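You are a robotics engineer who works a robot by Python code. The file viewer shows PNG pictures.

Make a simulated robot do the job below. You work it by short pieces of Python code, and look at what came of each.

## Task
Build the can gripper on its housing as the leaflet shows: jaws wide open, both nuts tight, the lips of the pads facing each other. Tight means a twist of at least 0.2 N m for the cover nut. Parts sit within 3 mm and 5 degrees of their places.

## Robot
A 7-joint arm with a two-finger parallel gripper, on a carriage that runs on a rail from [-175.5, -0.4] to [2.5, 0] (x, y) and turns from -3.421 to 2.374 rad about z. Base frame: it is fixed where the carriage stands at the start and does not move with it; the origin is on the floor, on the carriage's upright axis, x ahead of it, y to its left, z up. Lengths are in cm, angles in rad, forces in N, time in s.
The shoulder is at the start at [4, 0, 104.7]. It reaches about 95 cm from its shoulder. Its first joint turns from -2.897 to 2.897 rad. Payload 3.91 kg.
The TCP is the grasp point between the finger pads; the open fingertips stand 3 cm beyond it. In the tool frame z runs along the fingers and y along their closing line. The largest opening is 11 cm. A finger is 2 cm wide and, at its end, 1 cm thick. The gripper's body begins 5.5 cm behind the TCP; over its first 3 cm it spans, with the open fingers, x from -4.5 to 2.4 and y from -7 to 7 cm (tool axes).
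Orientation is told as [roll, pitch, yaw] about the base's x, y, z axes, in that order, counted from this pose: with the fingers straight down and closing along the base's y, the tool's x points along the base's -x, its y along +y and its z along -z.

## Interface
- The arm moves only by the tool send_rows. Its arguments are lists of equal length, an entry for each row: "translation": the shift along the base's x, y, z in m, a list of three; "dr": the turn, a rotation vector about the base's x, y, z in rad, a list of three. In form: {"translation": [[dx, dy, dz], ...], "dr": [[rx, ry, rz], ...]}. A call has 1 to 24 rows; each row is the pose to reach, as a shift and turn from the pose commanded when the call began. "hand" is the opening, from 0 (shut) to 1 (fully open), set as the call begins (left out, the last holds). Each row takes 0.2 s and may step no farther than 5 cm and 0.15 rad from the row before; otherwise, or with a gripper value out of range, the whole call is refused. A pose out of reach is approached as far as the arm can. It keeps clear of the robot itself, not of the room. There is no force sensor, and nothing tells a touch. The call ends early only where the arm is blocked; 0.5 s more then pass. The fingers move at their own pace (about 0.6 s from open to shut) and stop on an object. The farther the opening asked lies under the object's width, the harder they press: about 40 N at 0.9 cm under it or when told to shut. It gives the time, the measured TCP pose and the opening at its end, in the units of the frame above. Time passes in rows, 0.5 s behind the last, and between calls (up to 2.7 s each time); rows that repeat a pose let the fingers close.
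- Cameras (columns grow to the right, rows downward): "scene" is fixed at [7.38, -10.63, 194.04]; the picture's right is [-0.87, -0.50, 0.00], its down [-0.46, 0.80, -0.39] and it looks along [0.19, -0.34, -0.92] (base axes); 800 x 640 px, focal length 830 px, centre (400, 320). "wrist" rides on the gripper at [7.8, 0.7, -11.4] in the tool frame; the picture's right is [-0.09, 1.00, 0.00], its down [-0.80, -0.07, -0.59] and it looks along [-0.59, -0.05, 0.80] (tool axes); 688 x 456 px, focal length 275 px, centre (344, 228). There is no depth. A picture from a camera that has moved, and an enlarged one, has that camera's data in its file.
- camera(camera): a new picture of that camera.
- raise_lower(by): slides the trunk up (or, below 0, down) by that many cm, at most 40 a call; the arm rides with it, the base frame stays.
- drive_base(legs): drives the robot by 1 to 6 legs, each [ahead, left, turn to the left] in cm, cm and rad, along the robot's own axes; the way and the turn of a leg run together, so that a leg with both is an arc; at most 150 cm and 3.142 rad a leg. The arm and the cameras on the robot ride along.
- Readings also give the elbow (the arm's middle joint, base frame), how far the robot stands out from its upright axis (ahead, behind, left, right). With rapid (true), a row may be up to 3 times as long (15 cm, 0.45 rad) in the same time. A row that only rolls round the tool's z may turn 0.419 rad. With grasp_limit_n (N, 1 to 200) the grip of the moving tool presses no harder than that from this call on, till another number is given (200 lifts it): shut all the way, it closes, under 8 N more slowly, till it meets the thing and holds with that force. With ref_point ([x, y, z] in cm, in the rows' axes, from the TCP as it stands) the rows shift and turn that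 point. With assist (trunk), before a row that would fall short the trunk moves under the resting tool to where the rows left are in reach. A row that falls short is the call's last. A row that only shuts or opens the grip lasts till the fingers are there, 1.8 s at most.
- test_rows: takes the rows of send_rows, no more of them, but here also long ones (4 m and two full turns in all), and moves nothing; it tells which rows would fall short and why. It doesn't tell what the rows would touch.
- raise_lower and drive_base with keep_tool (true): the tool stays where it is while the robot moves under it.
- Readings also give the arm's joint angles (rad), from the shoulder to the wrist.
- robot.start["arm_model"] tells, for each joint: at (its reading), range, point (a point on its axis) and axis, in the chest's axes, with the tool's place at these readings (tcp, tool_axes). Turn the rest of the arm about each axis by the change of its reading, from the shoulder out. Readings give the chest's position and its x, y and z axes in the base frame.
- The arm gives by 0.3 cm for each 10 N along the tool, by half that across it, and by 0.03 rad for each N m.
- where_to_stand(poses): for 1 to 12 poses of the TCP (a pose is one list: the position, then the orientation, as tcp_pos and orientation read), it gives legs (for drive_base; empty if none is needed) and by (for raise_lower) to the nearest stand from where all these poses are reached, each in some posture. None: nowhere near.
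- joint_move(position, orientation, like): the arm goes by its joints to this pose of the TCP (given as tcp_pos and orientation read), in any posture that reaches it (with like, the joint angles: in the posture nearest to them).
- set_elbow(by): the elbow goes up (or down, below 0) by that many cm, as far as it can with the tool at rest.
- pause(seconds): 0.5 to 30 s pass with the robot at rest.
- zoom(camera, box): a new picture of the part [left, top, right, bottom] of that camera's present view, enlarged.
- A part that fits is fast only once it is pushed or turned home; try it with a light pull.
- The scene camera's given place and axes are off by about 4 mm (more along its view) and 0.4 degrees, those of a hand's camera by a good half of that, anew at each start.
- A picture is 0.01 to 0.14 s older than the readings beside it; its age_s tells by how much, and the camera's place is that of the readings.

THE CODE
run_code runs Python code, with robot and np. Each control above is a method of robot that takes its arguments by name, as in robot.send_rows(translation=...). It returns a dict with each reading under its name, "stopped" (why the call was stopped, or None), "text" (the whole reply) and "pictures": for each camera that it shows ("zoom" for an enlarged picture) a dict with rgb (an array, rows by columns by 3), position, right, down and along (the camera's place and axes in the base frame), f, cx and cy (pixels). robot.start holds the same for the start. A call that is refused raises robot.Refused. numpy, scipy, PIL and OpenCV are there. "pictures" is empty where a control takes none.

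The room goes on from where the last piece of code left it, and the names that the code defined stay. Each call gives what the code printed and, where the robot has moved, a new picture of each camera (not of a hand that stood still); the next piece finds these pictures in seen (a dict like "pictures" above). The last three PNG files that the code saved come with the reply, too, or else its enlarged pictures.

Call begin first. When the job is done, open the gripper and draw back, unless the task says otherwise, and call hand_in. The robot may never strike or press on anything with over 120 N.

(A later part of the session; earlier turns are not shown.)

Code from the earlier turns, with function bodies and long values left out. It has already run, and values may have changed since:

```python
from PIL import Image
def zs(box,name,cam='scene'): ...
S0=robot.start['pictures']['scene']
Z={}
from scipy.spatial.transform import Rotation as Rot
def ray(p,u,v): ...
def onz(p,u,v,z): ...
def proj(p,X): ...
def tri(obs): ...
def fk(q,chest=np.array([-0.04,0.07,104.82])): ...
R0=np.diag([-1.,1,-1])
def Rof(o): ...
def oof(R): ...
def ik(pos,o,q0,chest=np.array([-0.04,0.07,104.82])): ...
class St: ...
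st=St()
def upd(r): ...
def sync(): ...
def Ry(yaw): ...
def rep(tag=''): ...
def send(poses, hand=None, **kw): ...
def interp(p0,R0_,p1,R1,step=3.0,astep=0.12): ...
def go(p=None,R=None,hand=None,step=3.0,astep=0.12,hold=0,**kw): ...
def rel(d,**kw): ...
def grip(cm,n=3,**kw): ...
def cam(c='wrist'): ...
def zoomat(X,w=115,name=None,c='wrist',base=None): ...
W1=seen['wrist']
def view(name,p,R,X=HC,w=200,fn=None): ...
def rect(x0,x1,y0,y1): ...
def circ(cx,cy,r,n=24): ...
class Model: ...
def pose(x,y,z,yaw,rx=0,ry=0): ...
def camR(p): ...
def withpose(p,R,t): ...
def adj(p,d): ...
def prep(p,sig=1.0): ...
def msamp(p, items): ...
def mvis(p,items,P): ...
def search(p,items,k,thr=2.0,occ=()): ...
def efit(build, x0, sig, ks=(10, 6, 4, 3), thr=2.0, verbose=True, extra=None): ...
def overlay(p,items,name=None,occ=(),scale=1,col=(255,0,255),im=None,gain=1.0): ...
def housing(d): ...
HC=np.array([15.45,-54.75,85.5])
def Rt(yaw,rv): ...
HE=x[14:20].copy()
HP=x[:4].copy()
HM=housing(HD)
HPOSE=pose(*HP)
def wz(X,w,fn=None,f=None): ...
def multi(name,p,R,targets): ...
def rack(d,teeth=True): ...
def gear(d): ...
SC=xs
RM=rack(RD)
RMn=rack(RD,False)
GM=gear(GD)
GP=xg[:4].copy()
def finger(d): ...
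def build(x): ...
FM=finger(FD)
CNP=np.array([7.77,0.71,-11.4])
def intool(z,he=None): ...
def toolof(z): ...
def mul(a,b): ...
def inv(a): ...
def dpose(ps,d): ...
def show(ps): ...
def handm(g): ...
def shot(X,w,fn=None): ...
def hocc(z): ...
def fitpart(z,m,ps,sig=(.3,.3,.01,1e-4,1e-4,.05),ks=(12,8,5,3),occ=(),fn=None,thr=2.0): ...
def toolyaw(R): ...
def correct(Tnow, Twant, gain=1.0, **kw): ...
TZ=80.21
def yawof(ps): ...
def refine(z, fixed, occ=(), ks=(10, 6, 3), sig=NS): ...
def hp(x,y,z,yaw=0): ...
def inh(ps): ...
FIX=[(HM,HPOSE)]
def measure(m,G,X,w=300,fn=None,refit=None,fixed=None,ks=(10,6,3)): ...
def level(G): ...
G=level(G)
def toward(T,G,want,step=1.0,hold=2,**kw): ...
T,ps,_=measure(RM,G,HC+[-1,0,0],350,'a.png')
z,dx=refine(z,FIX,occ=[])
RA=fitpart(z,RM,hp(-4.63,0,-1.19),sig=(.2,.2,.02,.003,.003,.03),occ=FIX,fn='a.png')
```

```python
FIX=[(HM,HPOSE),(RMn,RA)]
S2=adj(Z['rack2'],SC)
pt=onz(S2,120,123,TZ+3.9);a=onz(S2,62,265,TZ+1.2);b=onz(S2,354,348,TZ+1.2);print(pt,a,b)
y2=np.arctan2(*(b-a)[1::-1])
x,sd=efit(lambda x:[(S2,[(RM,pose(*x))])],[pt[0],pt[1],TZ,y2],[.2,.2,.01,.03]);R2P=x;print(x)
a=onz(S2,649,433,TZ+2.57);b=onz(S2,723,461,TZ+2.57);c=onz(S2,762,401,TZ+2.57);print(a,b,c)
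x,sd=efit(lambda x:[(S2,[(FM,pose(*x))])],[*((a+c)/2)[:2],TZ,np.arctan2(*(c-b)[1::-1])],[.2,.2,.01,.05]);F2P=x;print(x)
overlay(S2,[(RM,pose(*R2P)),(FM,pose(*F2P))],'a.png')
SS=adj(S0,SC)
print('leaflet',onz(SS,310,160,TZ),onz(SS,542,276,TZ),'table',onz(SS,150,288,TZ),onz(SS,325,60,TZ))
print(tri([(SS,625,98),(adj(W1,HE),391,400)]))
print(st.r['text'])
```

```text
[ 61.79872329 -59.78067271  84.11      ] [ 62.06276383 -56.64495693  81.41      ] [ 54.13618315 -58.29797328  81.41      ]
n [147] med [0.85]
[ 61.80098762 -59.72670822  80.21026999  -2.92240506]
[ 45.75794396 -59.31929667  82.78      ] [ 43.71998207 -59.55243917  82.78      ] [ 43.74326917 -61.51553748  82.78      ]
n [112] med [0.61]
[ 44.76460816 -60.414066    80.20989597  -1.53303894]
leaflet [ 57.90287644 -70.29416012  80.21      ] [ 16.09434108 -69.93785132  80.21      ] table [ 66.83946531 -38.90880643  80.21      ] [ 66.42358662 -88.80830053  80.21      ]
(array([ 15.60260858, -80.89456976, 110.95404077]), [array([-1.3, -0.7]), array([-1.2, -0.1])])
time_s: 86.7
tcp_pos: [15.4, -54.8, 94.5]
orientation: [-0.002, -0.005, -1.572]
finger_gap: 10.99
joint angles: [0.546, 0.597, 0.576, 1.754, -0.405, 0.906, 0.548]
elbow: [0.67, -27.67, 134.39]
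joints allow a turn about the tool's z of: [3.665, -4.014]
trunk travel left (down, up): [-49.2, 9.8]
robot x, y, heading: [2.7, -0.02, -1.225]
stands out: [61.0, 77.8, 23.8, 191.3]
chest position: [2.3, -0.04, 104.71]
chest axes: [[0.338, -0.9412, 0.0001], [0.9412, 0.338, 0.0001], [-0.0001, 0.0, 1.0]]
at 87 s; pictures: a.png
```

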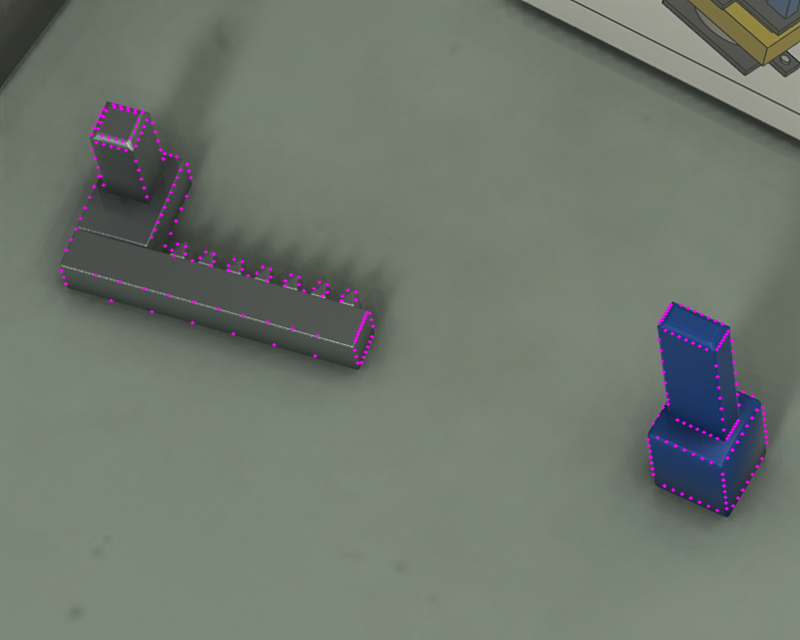

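```python
pS=robot.zoom(camera='scene',box=[60,400,260,560])['pictures']['zoom'];Image.fromarray(pS['rgb']).save('a.png')
print(onz(SS,103,640,0),onz(SS,240,400,0))
# wall corner line seen in scene and wrist
print([tri([(SS,u,v),(adj(W1,HE),594,252)]) for u,v in [(318,55)]])
def tcp_for(ps,pt,yawrel,lean):
    R=ps[0]@Ry(yawrel)@Rot.from_rotvec([0,lean,0]).as_matrix()
    tip=ps[0]@np.array(pt)+ps[1]
    return R,tip-3*R[:,2]
ps2=pose(*R2P)
def test(p,R):
    r=robot.test_rows(translation=[((p-st.cp)/100).tolist()],dr=[Rot.from_matrix(R@st.cR.T).as_rotvec().tolist()]);return r['text']
for nm,pt,yr,lean in [('post',[0,0.4,1.95],np.pi/2,-0.52),('post',[0,0.4,1.95],np.pi/2,-0.6),('bar',[5.2,-2.15,0.45],np.pi,-0.35),('bar',[5.8,-2.15,0.4],np.pi,-0.25)]:
    R,p=tcp_for(ps2,pt,yr,lean);w=p-20.5*R[:,2];print(nm,p.round(1),oof(R).round(2),'wrist',w.round(1),np.linalg.norm(w-[3.75,-3.8,104.7]).round(1),'body',(p+R@[-4.5,7,-5.5]).round(1),'cam',(p+R@CNP).round(1));print(test(p,R))
```

```text
[67.20392035 15.36729448  0.        ] [ 71.71183976 -44.88202903   0.        ]
[(array([ 69.89523768, -88.58476803,  77.85781991]), [array([-9.4,  7.2]), array([-4.9,  7.2])])]
post [ 61.6 -58.7  84.8] [ 0.   -0.52 -1.35] wrist [ 59.3 -48.7 102.6] 71.5 body [ 68.7 -58.3  91.8] cam [ 59.6 -46.4  90.8]
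every row is in reach
post [ 61.5 -58.5  84.6] [ 0.   -0.6  -1.35] wrist [ 59.  -47.2 101.6] 70.3 body [ 68.5 -57.5  91.7] cam [ 59.4 -45.8  89.7]
every row is in reach
bar [ 55.3 -59.   83.5] [ 0.   -0.35  0.22] wrist [ 48.4 -60.5 102.7] 72.2 body [ 56.  -51.6  90.2] cam [ 44.2 -60.7  91.5]
every row is in reach
bar [ 54.9 -59.1  83.5] [ 0.   -0.25  0.22] wrist [ 50.  -60.2 103.4] 72.9 body [ 56.4 -51.6  90. ] cam [ 44.7 -60.6  92.6]
every row is in reach
at 87 s; pictures: scene, wrist, a.png
```

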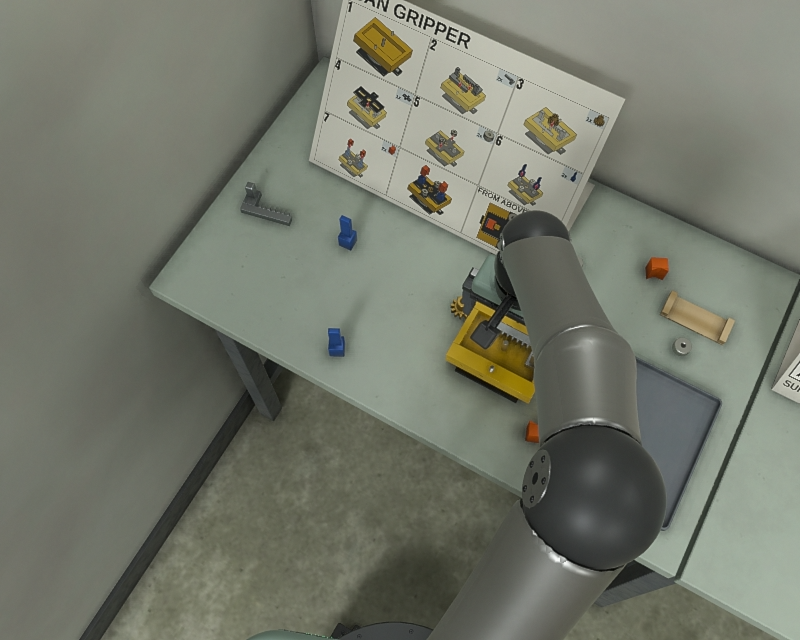

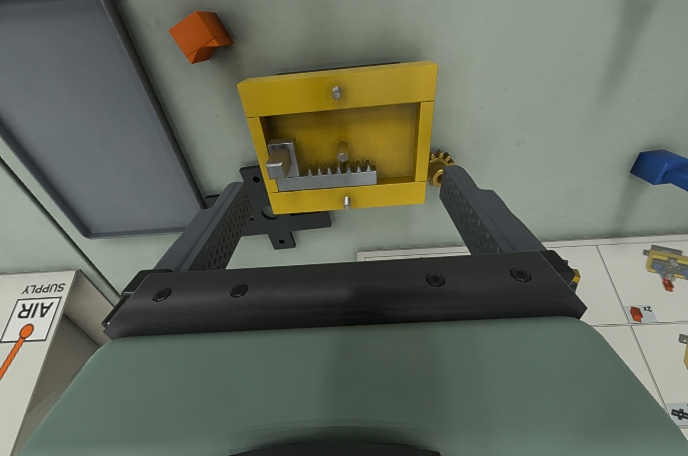

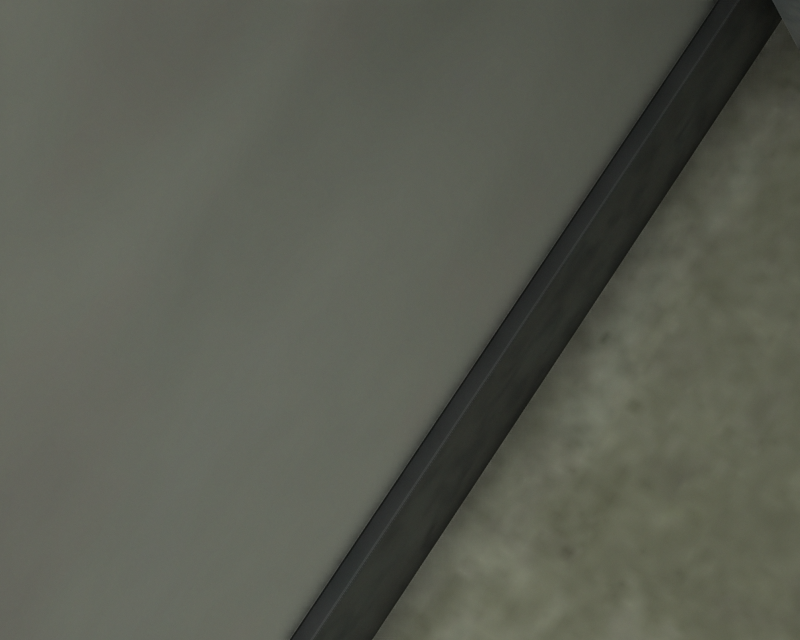

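```python
Rg,pg=tcp_for(ps2,[5.2,-2.15,0.5],np.pi,-0.35)
go([22,-52,100],-np.pi/2,hand=3.8/11);go([42,-52,100],Rg);go([53,-57.5,96],Rg);go(pg+[0,0,6],Rg,step=2,hold=2);rep();print(st.q)
X=ps2[0]@[3,-1,1]+ps2[1]
z=shot(X,200);ps=fitpart(z,RM,ps2,sig=(.4,.4,.05,1e-4,1e-4,.03),ks=(16,10,6,3),fn='a.png');print(show(ps))
```

```text
tcp [ 55.39 -58.88  89.58] o [-0.001 -0.35   0.22 ] gap 3.8 | cmd [ 55.25 -58.98  89.53] [ 0.    -0.35   0.219] t 94.4
[-0.051  1.316  0.96   0.684 -0.653  1.189 -0.918]
n [142] med [0.58]
[ 61.855 -59.67   80.24    0.      0.     -2.928]
at 94 s; pictures: scene, wrist, a.png
```

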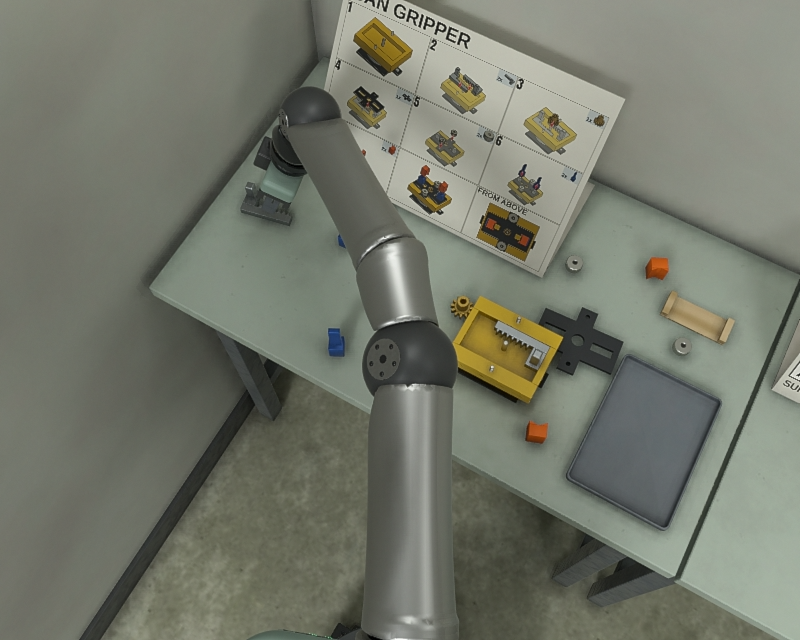

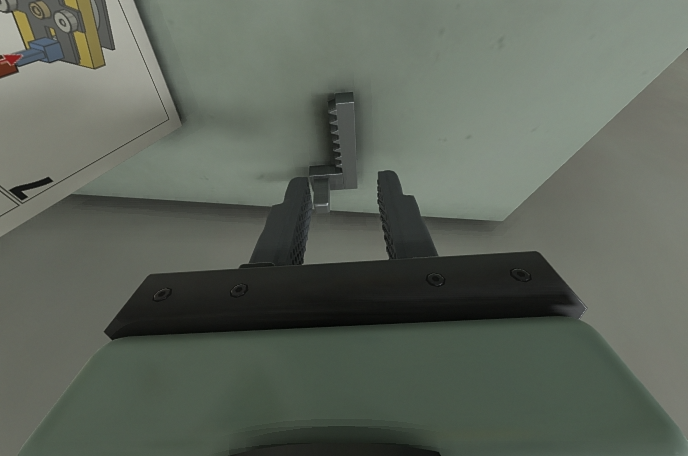

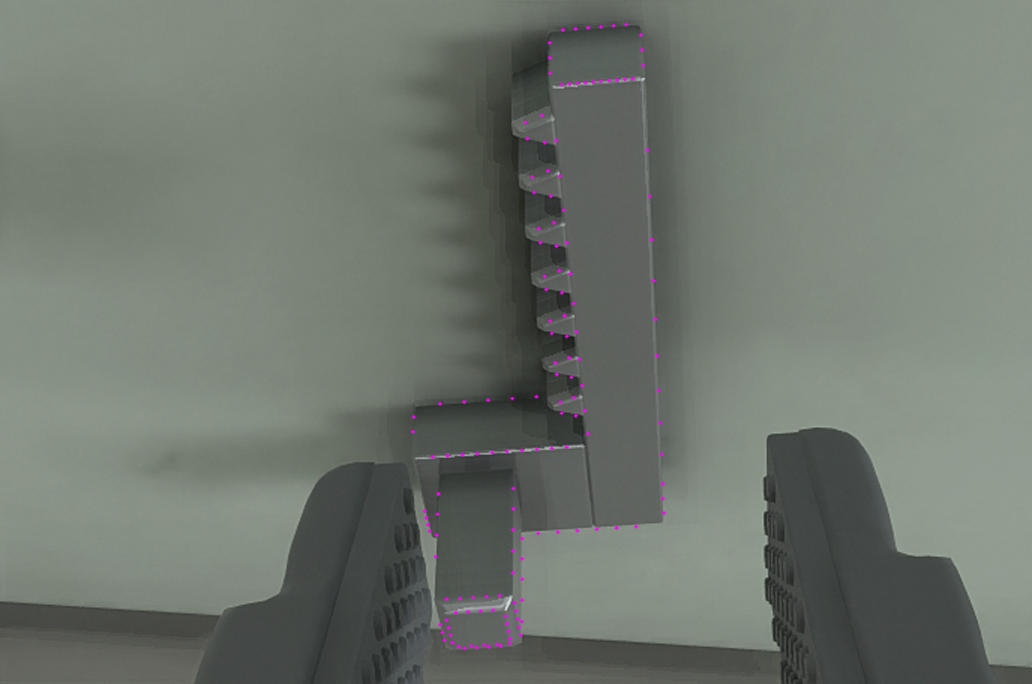

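```python
Rg,pg=tcp_for(ps,[4.97,-2.15,0.52],np.pi,-0.35)
correct(toolof(z),(Rg,pg+[0,0,1.2]),step=1.0,hold=2);rep()
z=shot(X,260);ps=fitpart(z,RM,ps,sig=(.3,.3,.06,1e-4,1e-4,.03));T=toolof(z)
Rg,pg=tcp_for(ps,[4.97,-2.15,0.52],np.pi,-0.35);print(show(ps),(T[1]-pg).round(2))
correct(T,(Rg,pg),step=0.4,hold=2);rep()
z=shot(X,260);ps=fitpart(z,RM,ps,sig=(.3,.3,.06,1e-4,1e-4,.03),fn='a.png');T=toolof(z)
Rg,pg=tcp_for(ps,[4.97,-2.15,0.52],np.pi,-0.35);print(show(ps),(T[1]-pg).round(2))
```

```text
tcp [ 55.18 -58.95  84.72] o [ 0.001 -0.35   0.212] gap 3.8 | cmd [ 55.31 -58.84  84.81] [ 0.001 -0.349  0.213] t 95.9
n [100] med [0.7]
[ 61.839 -59.687  80.224   0.      0.     -2.929] [-0.05 -0.11  1.24]
 tcp [ 55.36 -58.6   83.46] o [-0.    -0.35   0.214] gap 3.8 | cmd [ 55.35 -58.73  83.57] [ 0.    -0.347  0.214] t 97.2
n [91] med [0.5]
[ 61.871 -59.749  80.241   0.     -0.     -2.932] [0.05 0.13 0.03]
at 97 s; pictures: scene, wrist, a.png
```

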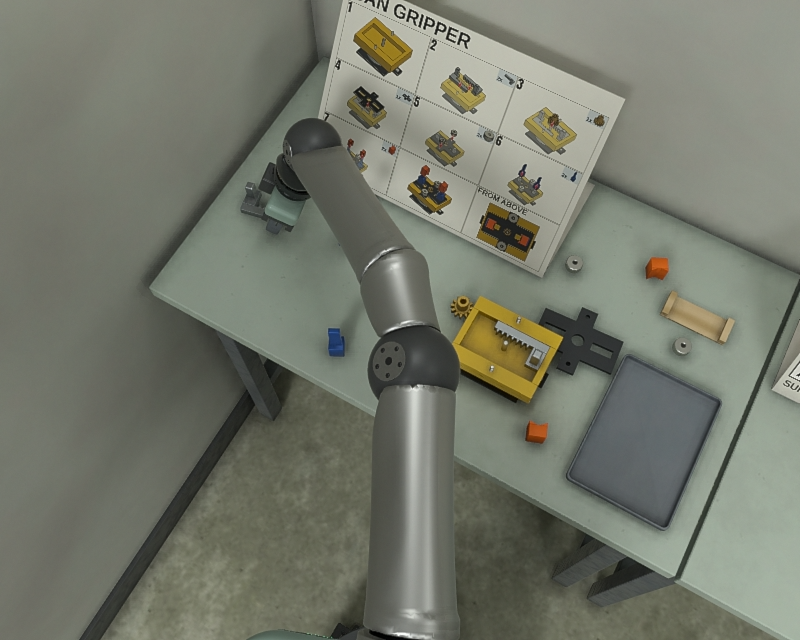

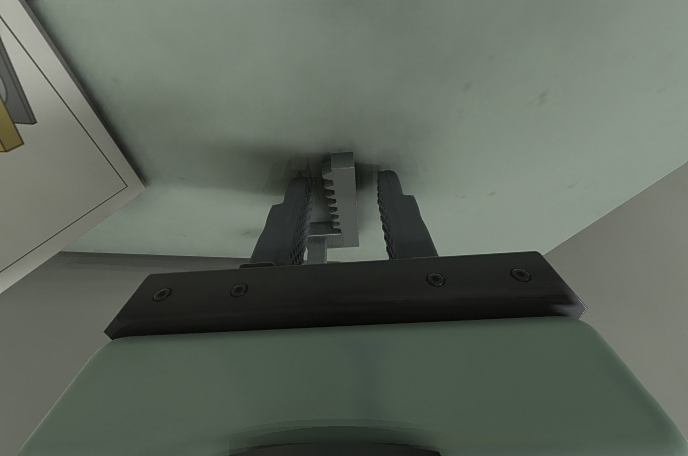

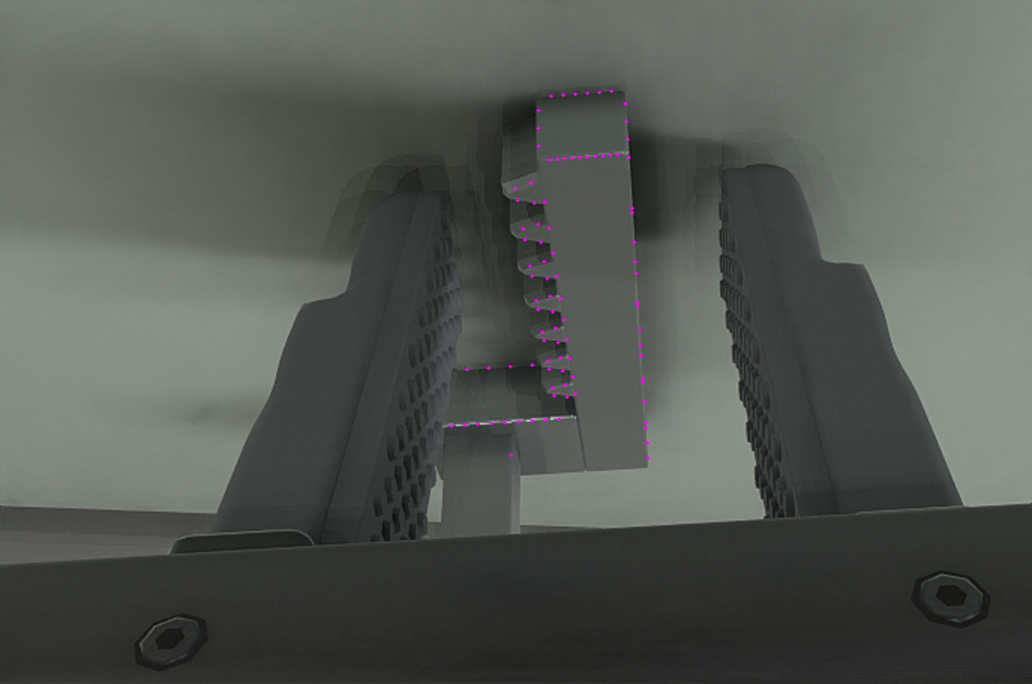

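```python
grip(2.2,2);grip(0,5,grasp_limit_n=40);rep()
z=shot(X,260);ps=fitpart(z,RM,ps,sig=(.3,.3,.06,.01,.01,.03));T=toolof(z);G=mul(inv(T),ps);print(show(ps))
rel([0,0,1.2],step=0.4,hold=2);rep()
z=shot(X,260);T=toolof(z);ps=fitpart(z,RM,mul(T,G),sig=(.1,.1,.1,.03,.03,.03),fn='a.png');print(show(ps))
```

```text
tcp [ 55.36 -58.61  83.46] o [ 0.001 -0.35   0.212] gap 1.69 | cmd [ 55.35 -58.73  83.57] [ 0.    -0.347  0.214] t 99.4
n [68] med [0.58]
[ 61.838 -59.641  80.219   0.     -0.008  -2.937]
 tcp [ 55.2  -58.6   84.75] o [-0.001 -0.346  0.213] gap 1.69 | cmd [ 55.35 -58.73  84.77] [ 0.    -0.347  0.214] t 100.5
n [67] med [0.53]
[ 61.798 -59.521  81.363   0.002  -0.019  -2.936]
at 101 s; pictures: scene, wrist, a.png
```

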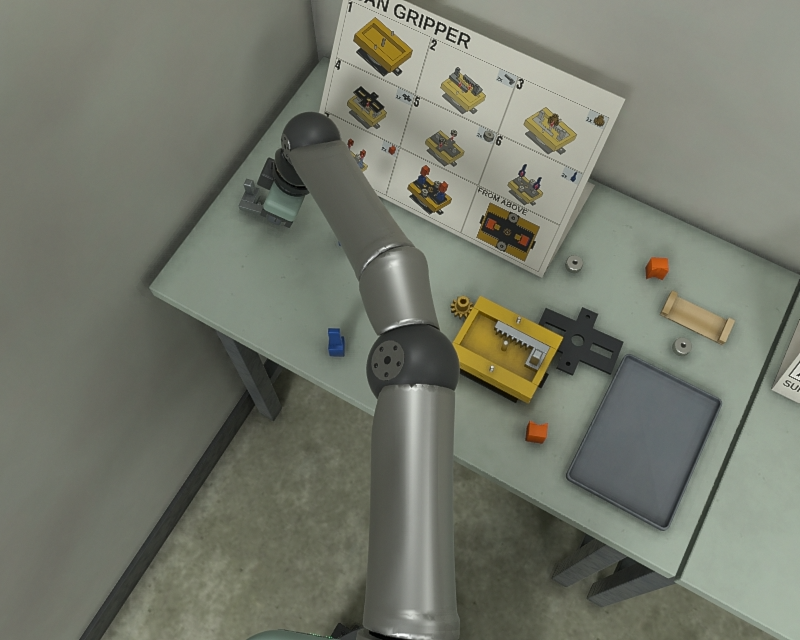

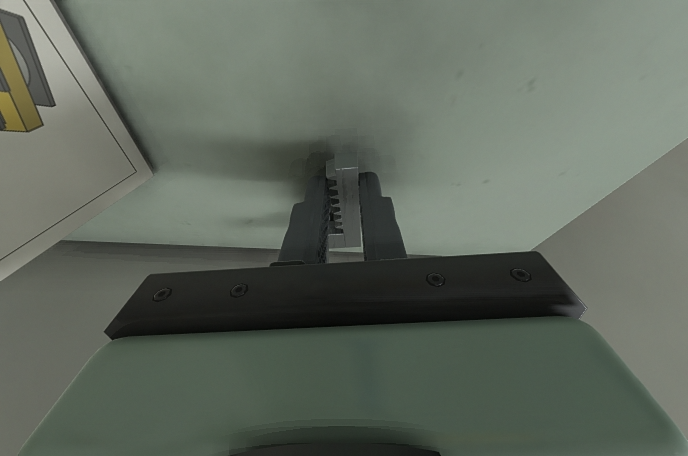

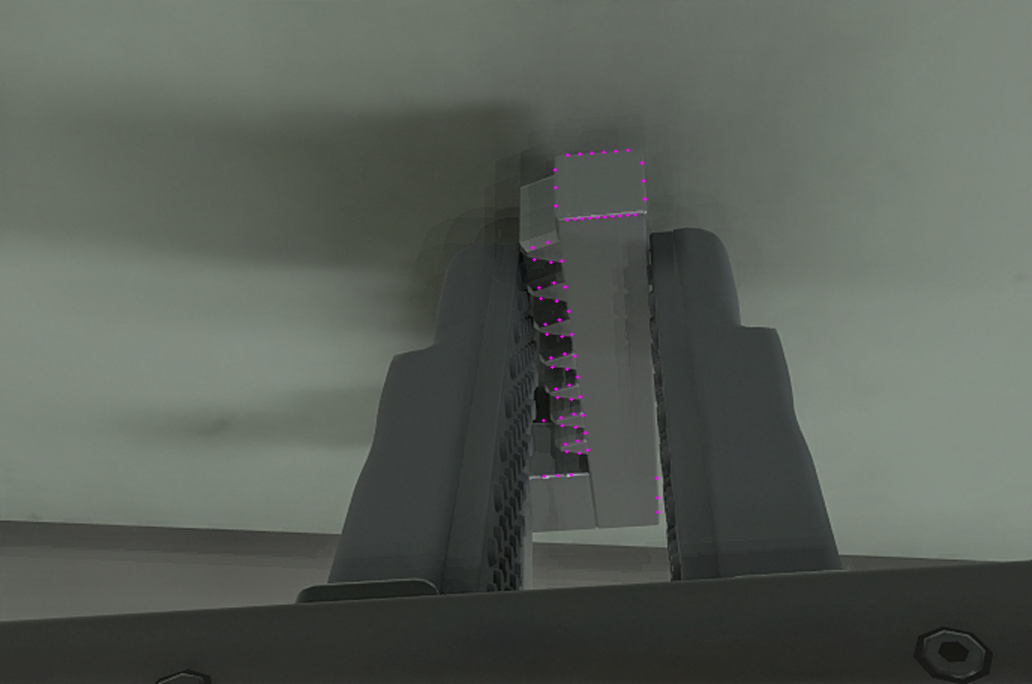

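```python
rel([0,0,1.0],step=0.5);rel([0,9,0],step=1.5);rel([-7,0,0],step=1.5,hold=1);rep()
go([st.cp[0],st.cp[1],83.57],step=0.4,hold=2);rep()
T=(st.R,st.p);ps2=mul(T,G);ps2=pose(ps2[1][0],ps2[1][1],TZ,yawof(ps2));print(show(ps2))
grip(3.8,4);rel([0,0,9],step=1.5)
yaw=yawof(ps2)+np.pi/2
go([ps2[1][0]-2,ps2[1][1],94],yaw,hand=3.0/11);go(ps2[1]+[0,0,8],yaw,step=1.5,hold=2);rep()
X=ps2[0]@[2.5,-1,1]+ps2[1]
z=shot(X,230);ps=fitpart(z,RM,ps2,sig=(.4,.4,.05,1e-4,1e-4,.03),ks=(16,10,6,3),fn='a.png');T=toolof(z);print(show(ps))
```

```text
tcp [ 48.35 -49.6   85.85] o [-0.001 -0.346  0.213] gap 1.69 | cmd [ 48.35 -49.73  85.77] [ 0.    -0.347  0.214] t 104.3
 tcp [ 48.47 -49.73  83.58] o [ 0.    -0.348  0.214] gap 1.69 | cmd [ 48.35 -49.73  83.57] [ 0.    -0.347  0.214] t 105.9
[ 54.692 -50.579  80.21    0.      0.     -2.934]
 tcp [ 54.65 -50.42  88.14] o [ 0.001  0.    -1.363] gap 2.96 | cmd [ 54.69 -50.58  88.21] [ 0.     0.    -1.363] t 113.6
n [125] med [0.67]
[ 54.857 -50.574  80.121   0.      0.     -2.938]
at 114 s; pictures: scene, wrist, a.png
```

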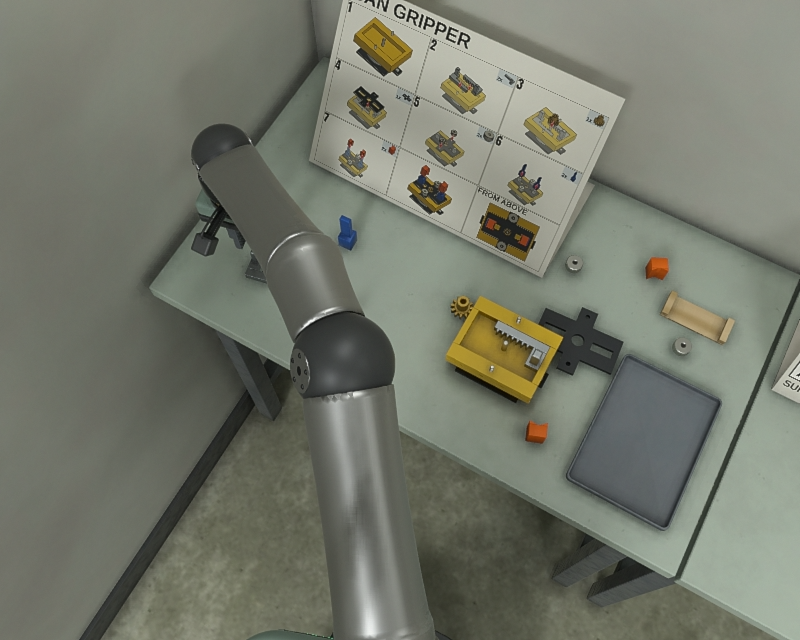

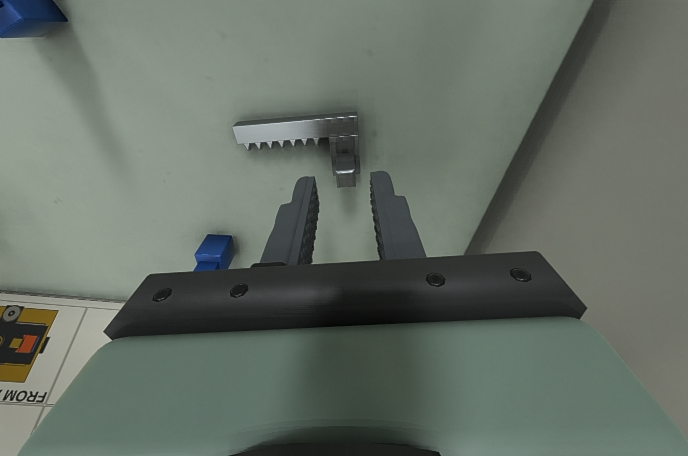

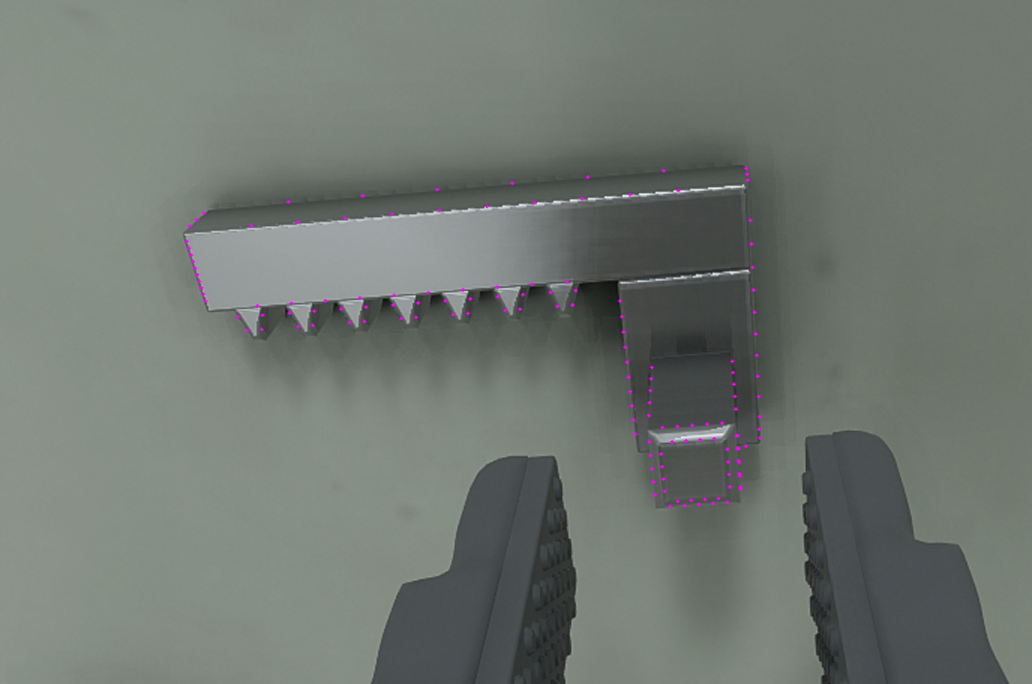

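```python
correct(T,(Ry(yawof(ps)+np.pi/2),ps[1]+[0,0,4.65]),step=1.0,hold=2);rep()
z=shot(X,260);ps=fitpart(z,RM,ps,sig=(.3,.3,.06,1e-4,1e-4,.05));T=toolof(z);print(show(ps),(T[1]-ps[1]).round(3),oof(T[0]).round(4))
e=(T[1]-ps[1])-[0,0,4.65]
assert np.abs(e).max()<0.3
grip(1.6,2);grip(0,5,grasp_limit_n=40);rep()
z=shot(X,260);ps=fitpart(z,RM,ps,sig=(.2,.2,.06,.003,.003,.03),fn='a.png');T=toolof(z);G=level(mul(inv(T),ps));print(show(ps),G[1].round(3))
rel([0,0,1.0],step=0.5);go([st.cp[0],st.cp[1],95],step=2)
want=hp(4.42,-0.25,1.8,np.pi);Tw=mul(want,inv(G));go([Tw[1][0],Tw[1][1],95],Tw[0]);go(Tw[1],Tw[0],hold=2);rep()
T,ps,G=measure(RM,G,HC+[1,0,0],330,'b.png',refit=(.06,.06,.06,.005,.005,.015))
```

```text
tcp [ 54.81 -50.53  84.65] o [ 0.001  0.    -1.363] gap 2.96 | cmd [ 54.84 -50.52  84.82] [ 0.    -0.001 -1.368] t 114.9
n [127] med [0.55]
[ 54.903 -50.545  80.125   0.      0.     -2.939] [0.029 0.046 4.615] [-0.0001  0.     -1.3624]
 tcp [ 54.83 -50.53  84.66] o [ 0.001  0.    -1.369] gap 1.14 | cmd [ 54.84 -50.52  84.82] [ 0.    -0.001 -1.368] t 117.1
n [95] med [0.7]
[ 54.995 -50.636  80.105  -0.      0.     -2.939] [-0.089 -0.017  4.698]
 tcp [ 19.89 -55.08  91.8 ] o [-0.001 -0.002 -1.573] gap 1.14 | cmd [ 19.92 -54.99  92.03] [ 0.     0.    -1.572] t 123.0
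n [226] med [0.49]
n [103] med [0.68]
part in housing [ 4.562 -0.349  1.748  0.001 -0.002  3.139] G [-0.066 -0.004  4.65 ] camfix [-0.02 -0.02 -0.02]
at 123 s; pictures: scene, wrist, a.png, b.png
```

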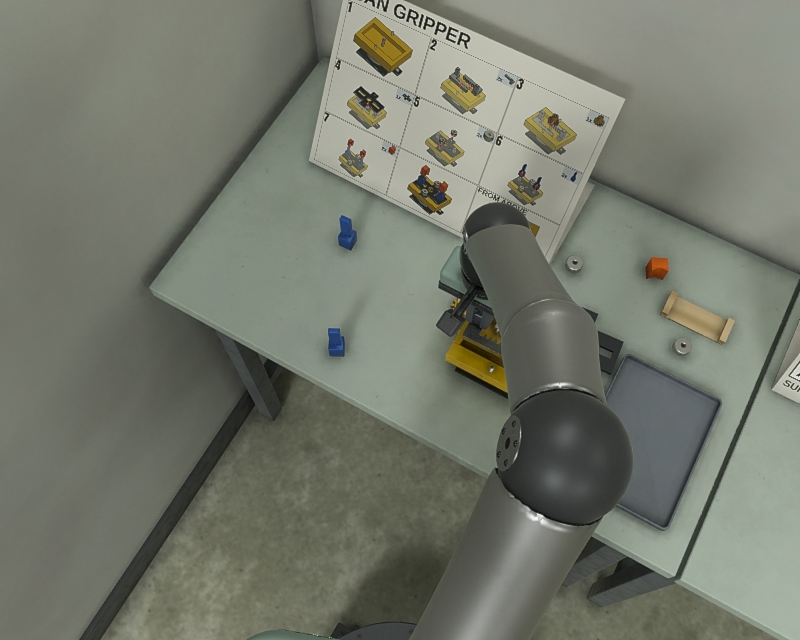

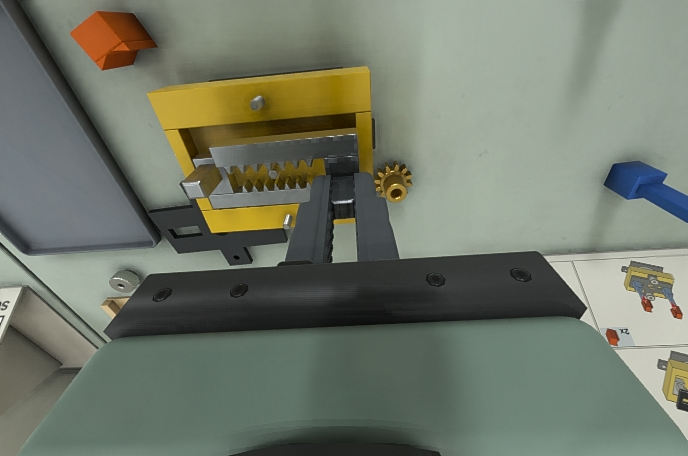

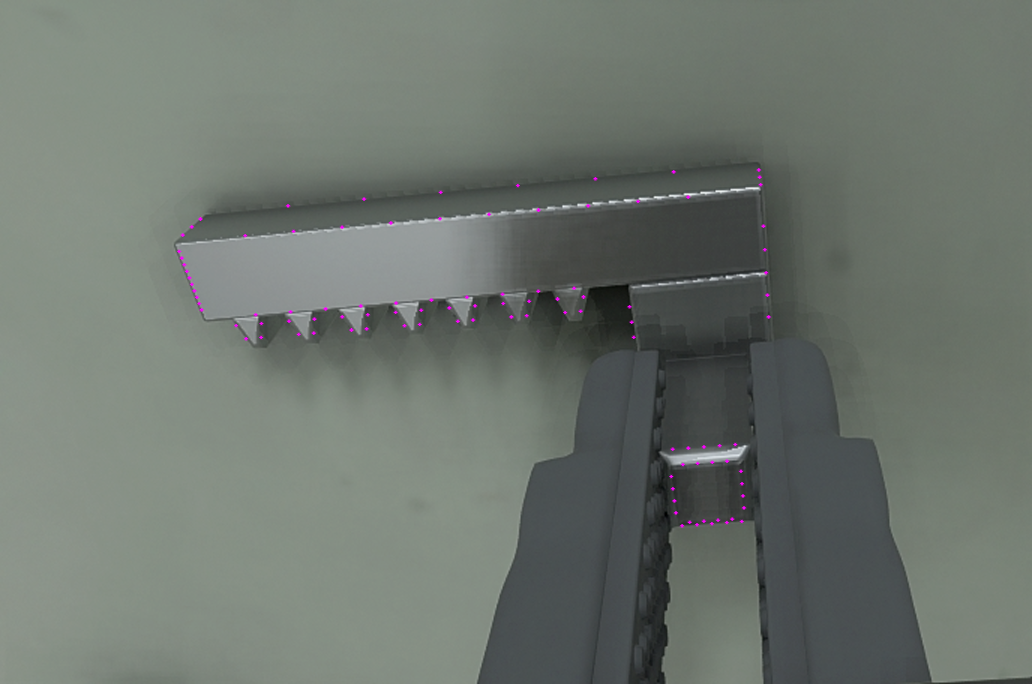

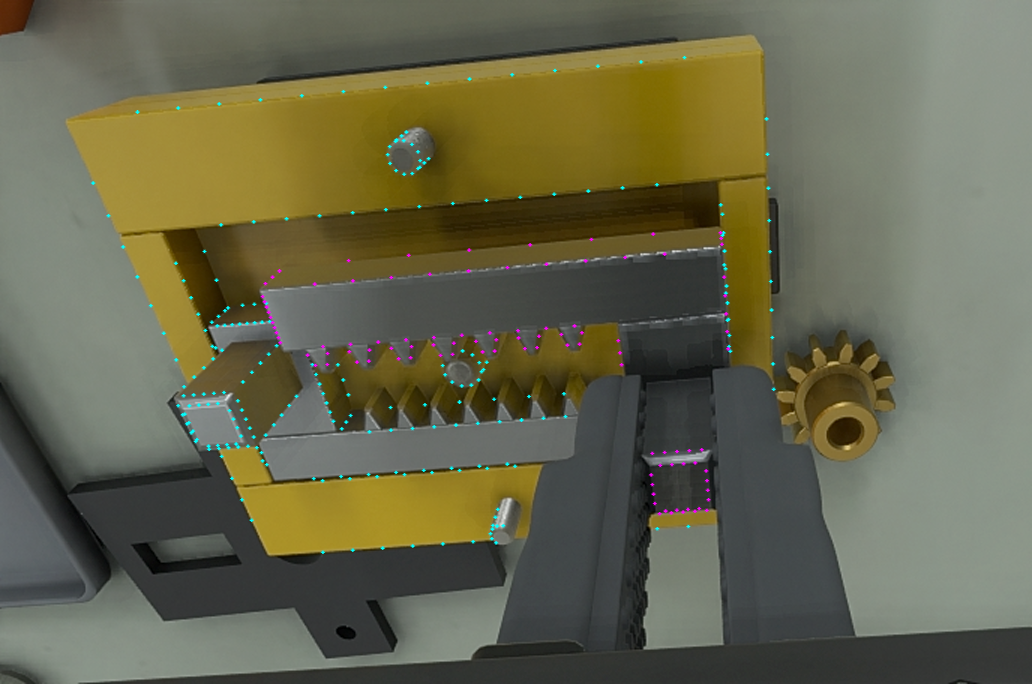

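```python
G=level(G)
toward(T,G,hp(4.35,-0.28,0.3,np.pi));rep()
T,ps,_=measure(RM,G,HC+[1,0,0],350)
toward(T,G,hp(4.38,-0.25,-1.0,np.pi),step=0.4);rep()
T,ps,_=measure(RM,G,HC+[1,0,0],360)
assert inh(ps)[2]<-0.8
toward(T,G,hp(4.72,0.12,-1.1,np.pi),step=0.2);rep()
T,ps,_=measure(RM,G,HC+[1,0,0],360,'a.png')
```

```text
tcp [ 19.78 -54.85  90.48] o [ 0.001 -0.002 -1.573] gap 1.14 | cmd [ 19.71 -54.92  90.58] [ 0.     0.001 -1.57 ] t 123.9
n [243] med [0.42]
part in housing [ 4.398 -0.199  0.384  0.002  0.001  3.14 ] G [-0.066 -0.004  4.65 ] camfix [0.02 0.09 0.05]
 tcp [ 19.77 -55.    89.22] o [ 0.     0.    -1.563] gap 1.14 | cmd [ 19.7  -54.98  89.2 ] [-0.001  0.004 -1.568] t 125.2
n [249] med [0.46]
part in housing [ 4.349 -0.305 -0.967  0.002  0.    -3.136] G [-0.066 -0.004  4.65 ] camfix [-0.03  0.06 -0.04]
 tcp [ 19.88 -54.7   88.93] o [-0.005  0.006 -1.576] gap 1.14 | cmd [ 20.07 -54.57  89.06] [-0.002  0.006 -1.574] t 126.3
n [233] med [0.49]
part in housing [ 4.583 -0.002 -1.149 -0.004 -0.007  3.136] G [-0.066 -0.004  4.65 ] camfix [-0.1   0.01 -0.04]
at 126 s; pictures: scene, wrist, a.png
```

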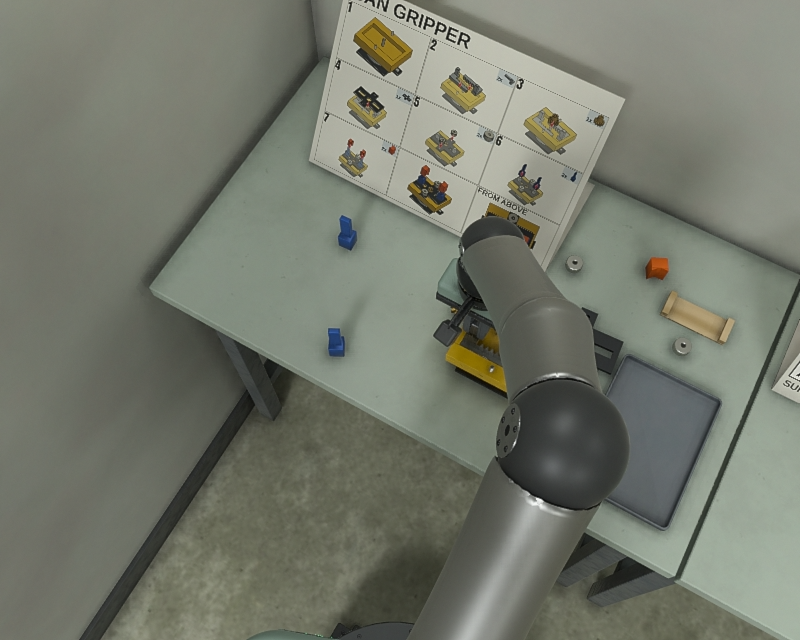

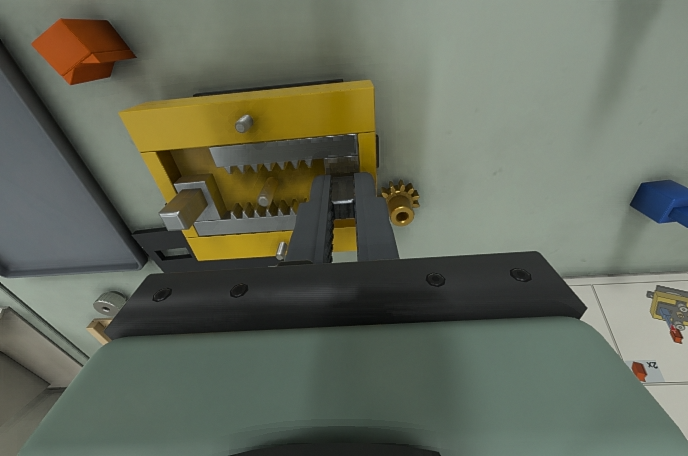

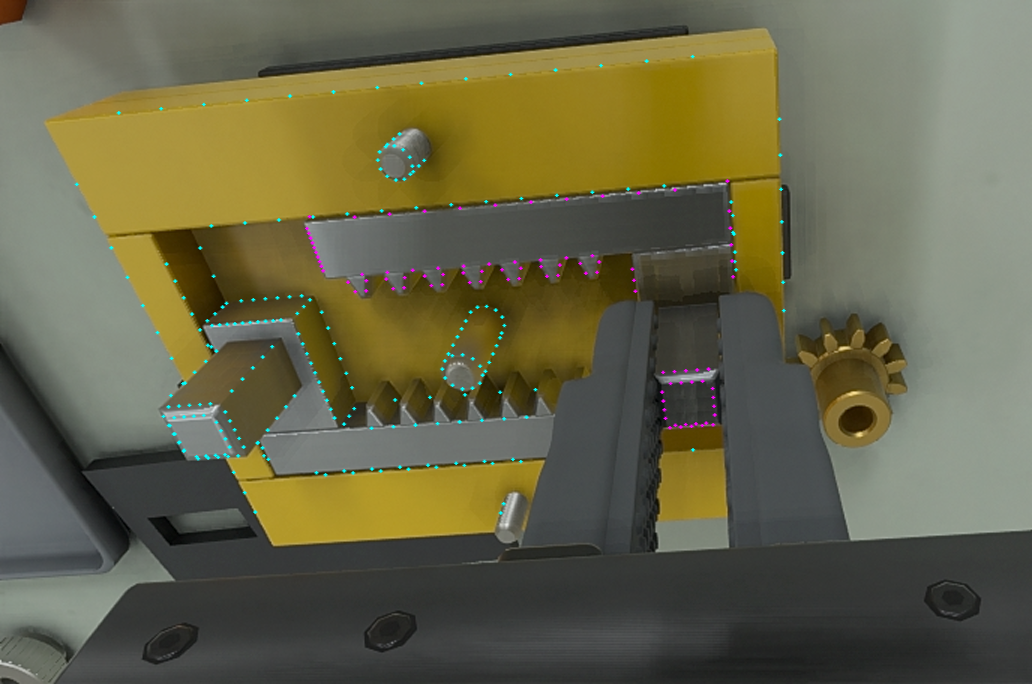

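```python
rel([-0.08,-0.04,-0.1],hold=2)
grip(2.6,4);rep()
rel([0,0,4.5],step=1.0);go(HC+[0,-6,9],-np.pi/2,hand=1.0,hold=2)
RB=hp(4.6,0,-1.19,np.pi)
z=shot(HC,290);z,dx=refine(z,[(HM,HPOSE)],occ=[])
RB=fitpart(z,RM,RB,sig=(.2,.2,.01,.003,.003,.03),occ=FIX);RA=fitpart(z,RM,RA,sig=(.2,.2,.01,.003,.003,.03),occ=FIX[:1]);print(inh(RA),inh(RB))
FIX=[(HM,HPOSE),(RMn,RA),(RMn,RB)]
overlay(z,[(HM,HPOSE),(RM,RA),(RM,RB)],'a.png',scale=1.5)
z2=shot(HC-[0,0,0.5],120,'b.png')
```

```text
tcp [ 20.06 -54.59  88.76] o [-0.005  0.006 -1.574] gap 2.63 | cmd [ 19.99 -54.61  88.96] [-0.002  0.006 -1.574] t 128.2
n [131] med [0.27]
n [142] med [0.71]
n [160] med [0.46]
[-4.62   0.    -1.187  0.001 -0.001 -0.   ] [ 4.617  0.058 -1.19   0.     0.    -3.14 ]
at 131 s; pictures: scene, wrist, a.png, b.png
```

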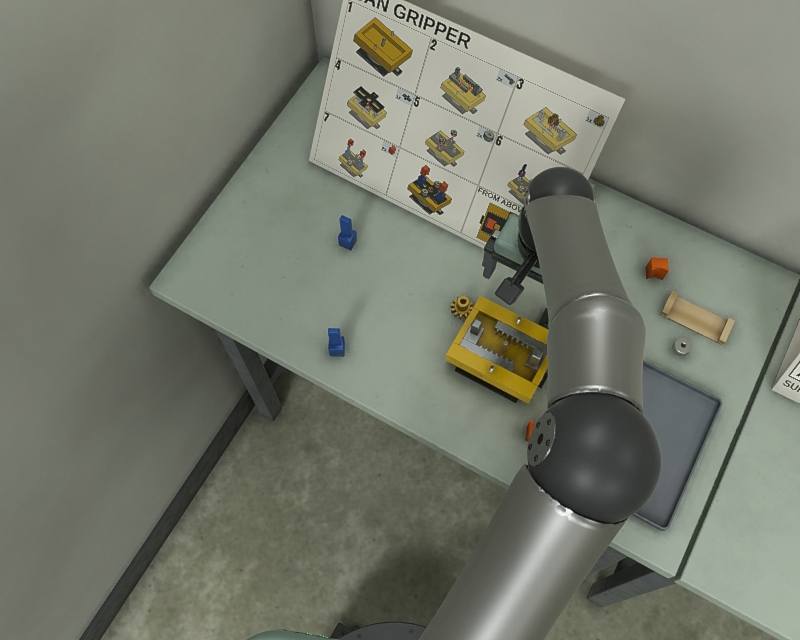

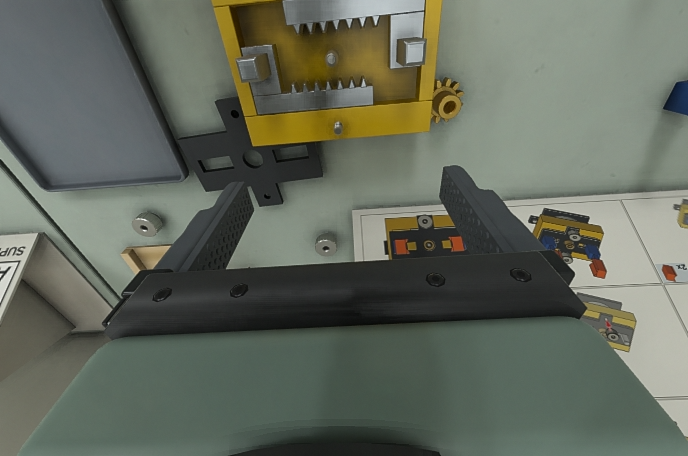

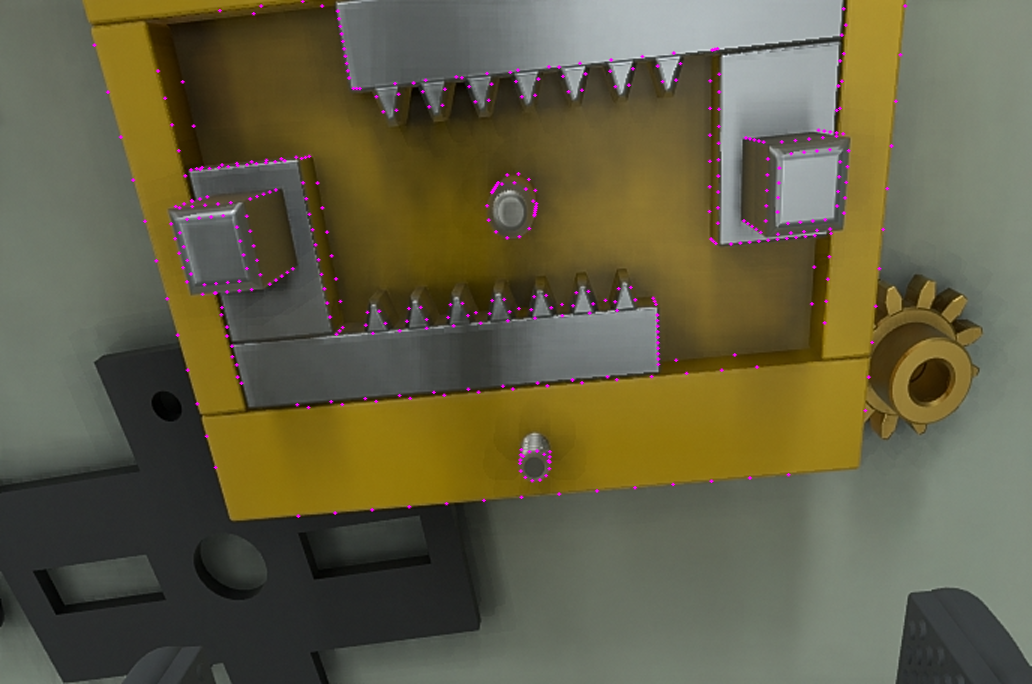

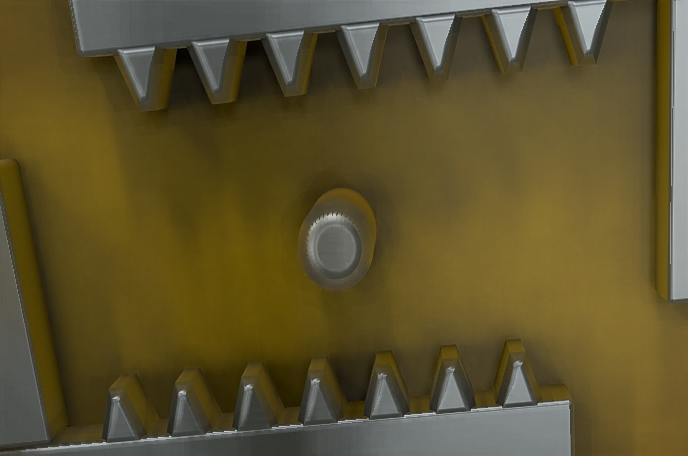

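```python
zz=adj(z2,dx)
for uv in [(122,438),(189,434),(254,429),(321,423),(387,417),(452,411),(518,404)]: print((onz(zz,*uv,HP[2])-HP[:3]).round(2),end='')
print()
for uv in [(137,48),(210,41),(284,33),(360,26),(436,17),(511,8),(587,0)]: print((onz(zz,*uv,HP[2])-HP[:3]).round(2),end='')
print(onz(zz,334,245,HP[2]+1.17)-HP[:3])
# gear: a tooth points along yaw GP[3]; hand closes along a tooth line
gy=(GP[3]+np.pi/12)%(np.pi/6)-np.pi/12;print(gy)
gps=pose(GP[0],GP[1],TZ,gy)
go([24.1,-59,95],-np.pi+gy+0.0,hand=3.4/11);go([GP[0],GP[1],91.5],step=1.5,hold=2);rep()
z=shot(gps[1]+[0,0,1.5],115);gps=fitpart(z,GM,gps,sig=(.3,.3,.05,1e-4,1e-4,.03),occ=FIX,fn='a.png');T=toolof(z);print(show(gps))
```

```text
[-2.78 -1.79  0.  ][-1.98 -1.82  0.  ][-1.21 -1.83  0.  ][-0.42 -1.83  0.  ][ 0.36 -1.83  0.  ][ 1.13 -1.83  0.  ][ 1.9  -1.83  0.  ]
[-1.91  1.85  0.  ][-1.15  1.84  0.  ][-0.37  1.84  0.  ][0.42 1.83 0.  ][1.21 1.84 0.  ][1.98 1.85 0.  ][2.76 1.85 0.  ][-0.00908003  0.02622686  1.17      ]
-0.1863328946822133
 tcp [ 24.24 -59.01  91.49] o [-0.003 -0.003  2.961] gap 3.36 | cmd [ 24.11 -59.01  91.5 ] [0.    0.    2.955] t 135.5
n [113] med [0.36]
[ 24.127 -59.137  80.208  -0.      0.     -0.2  ]
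at 136 s; pictures: scene, wrist, a.png
```

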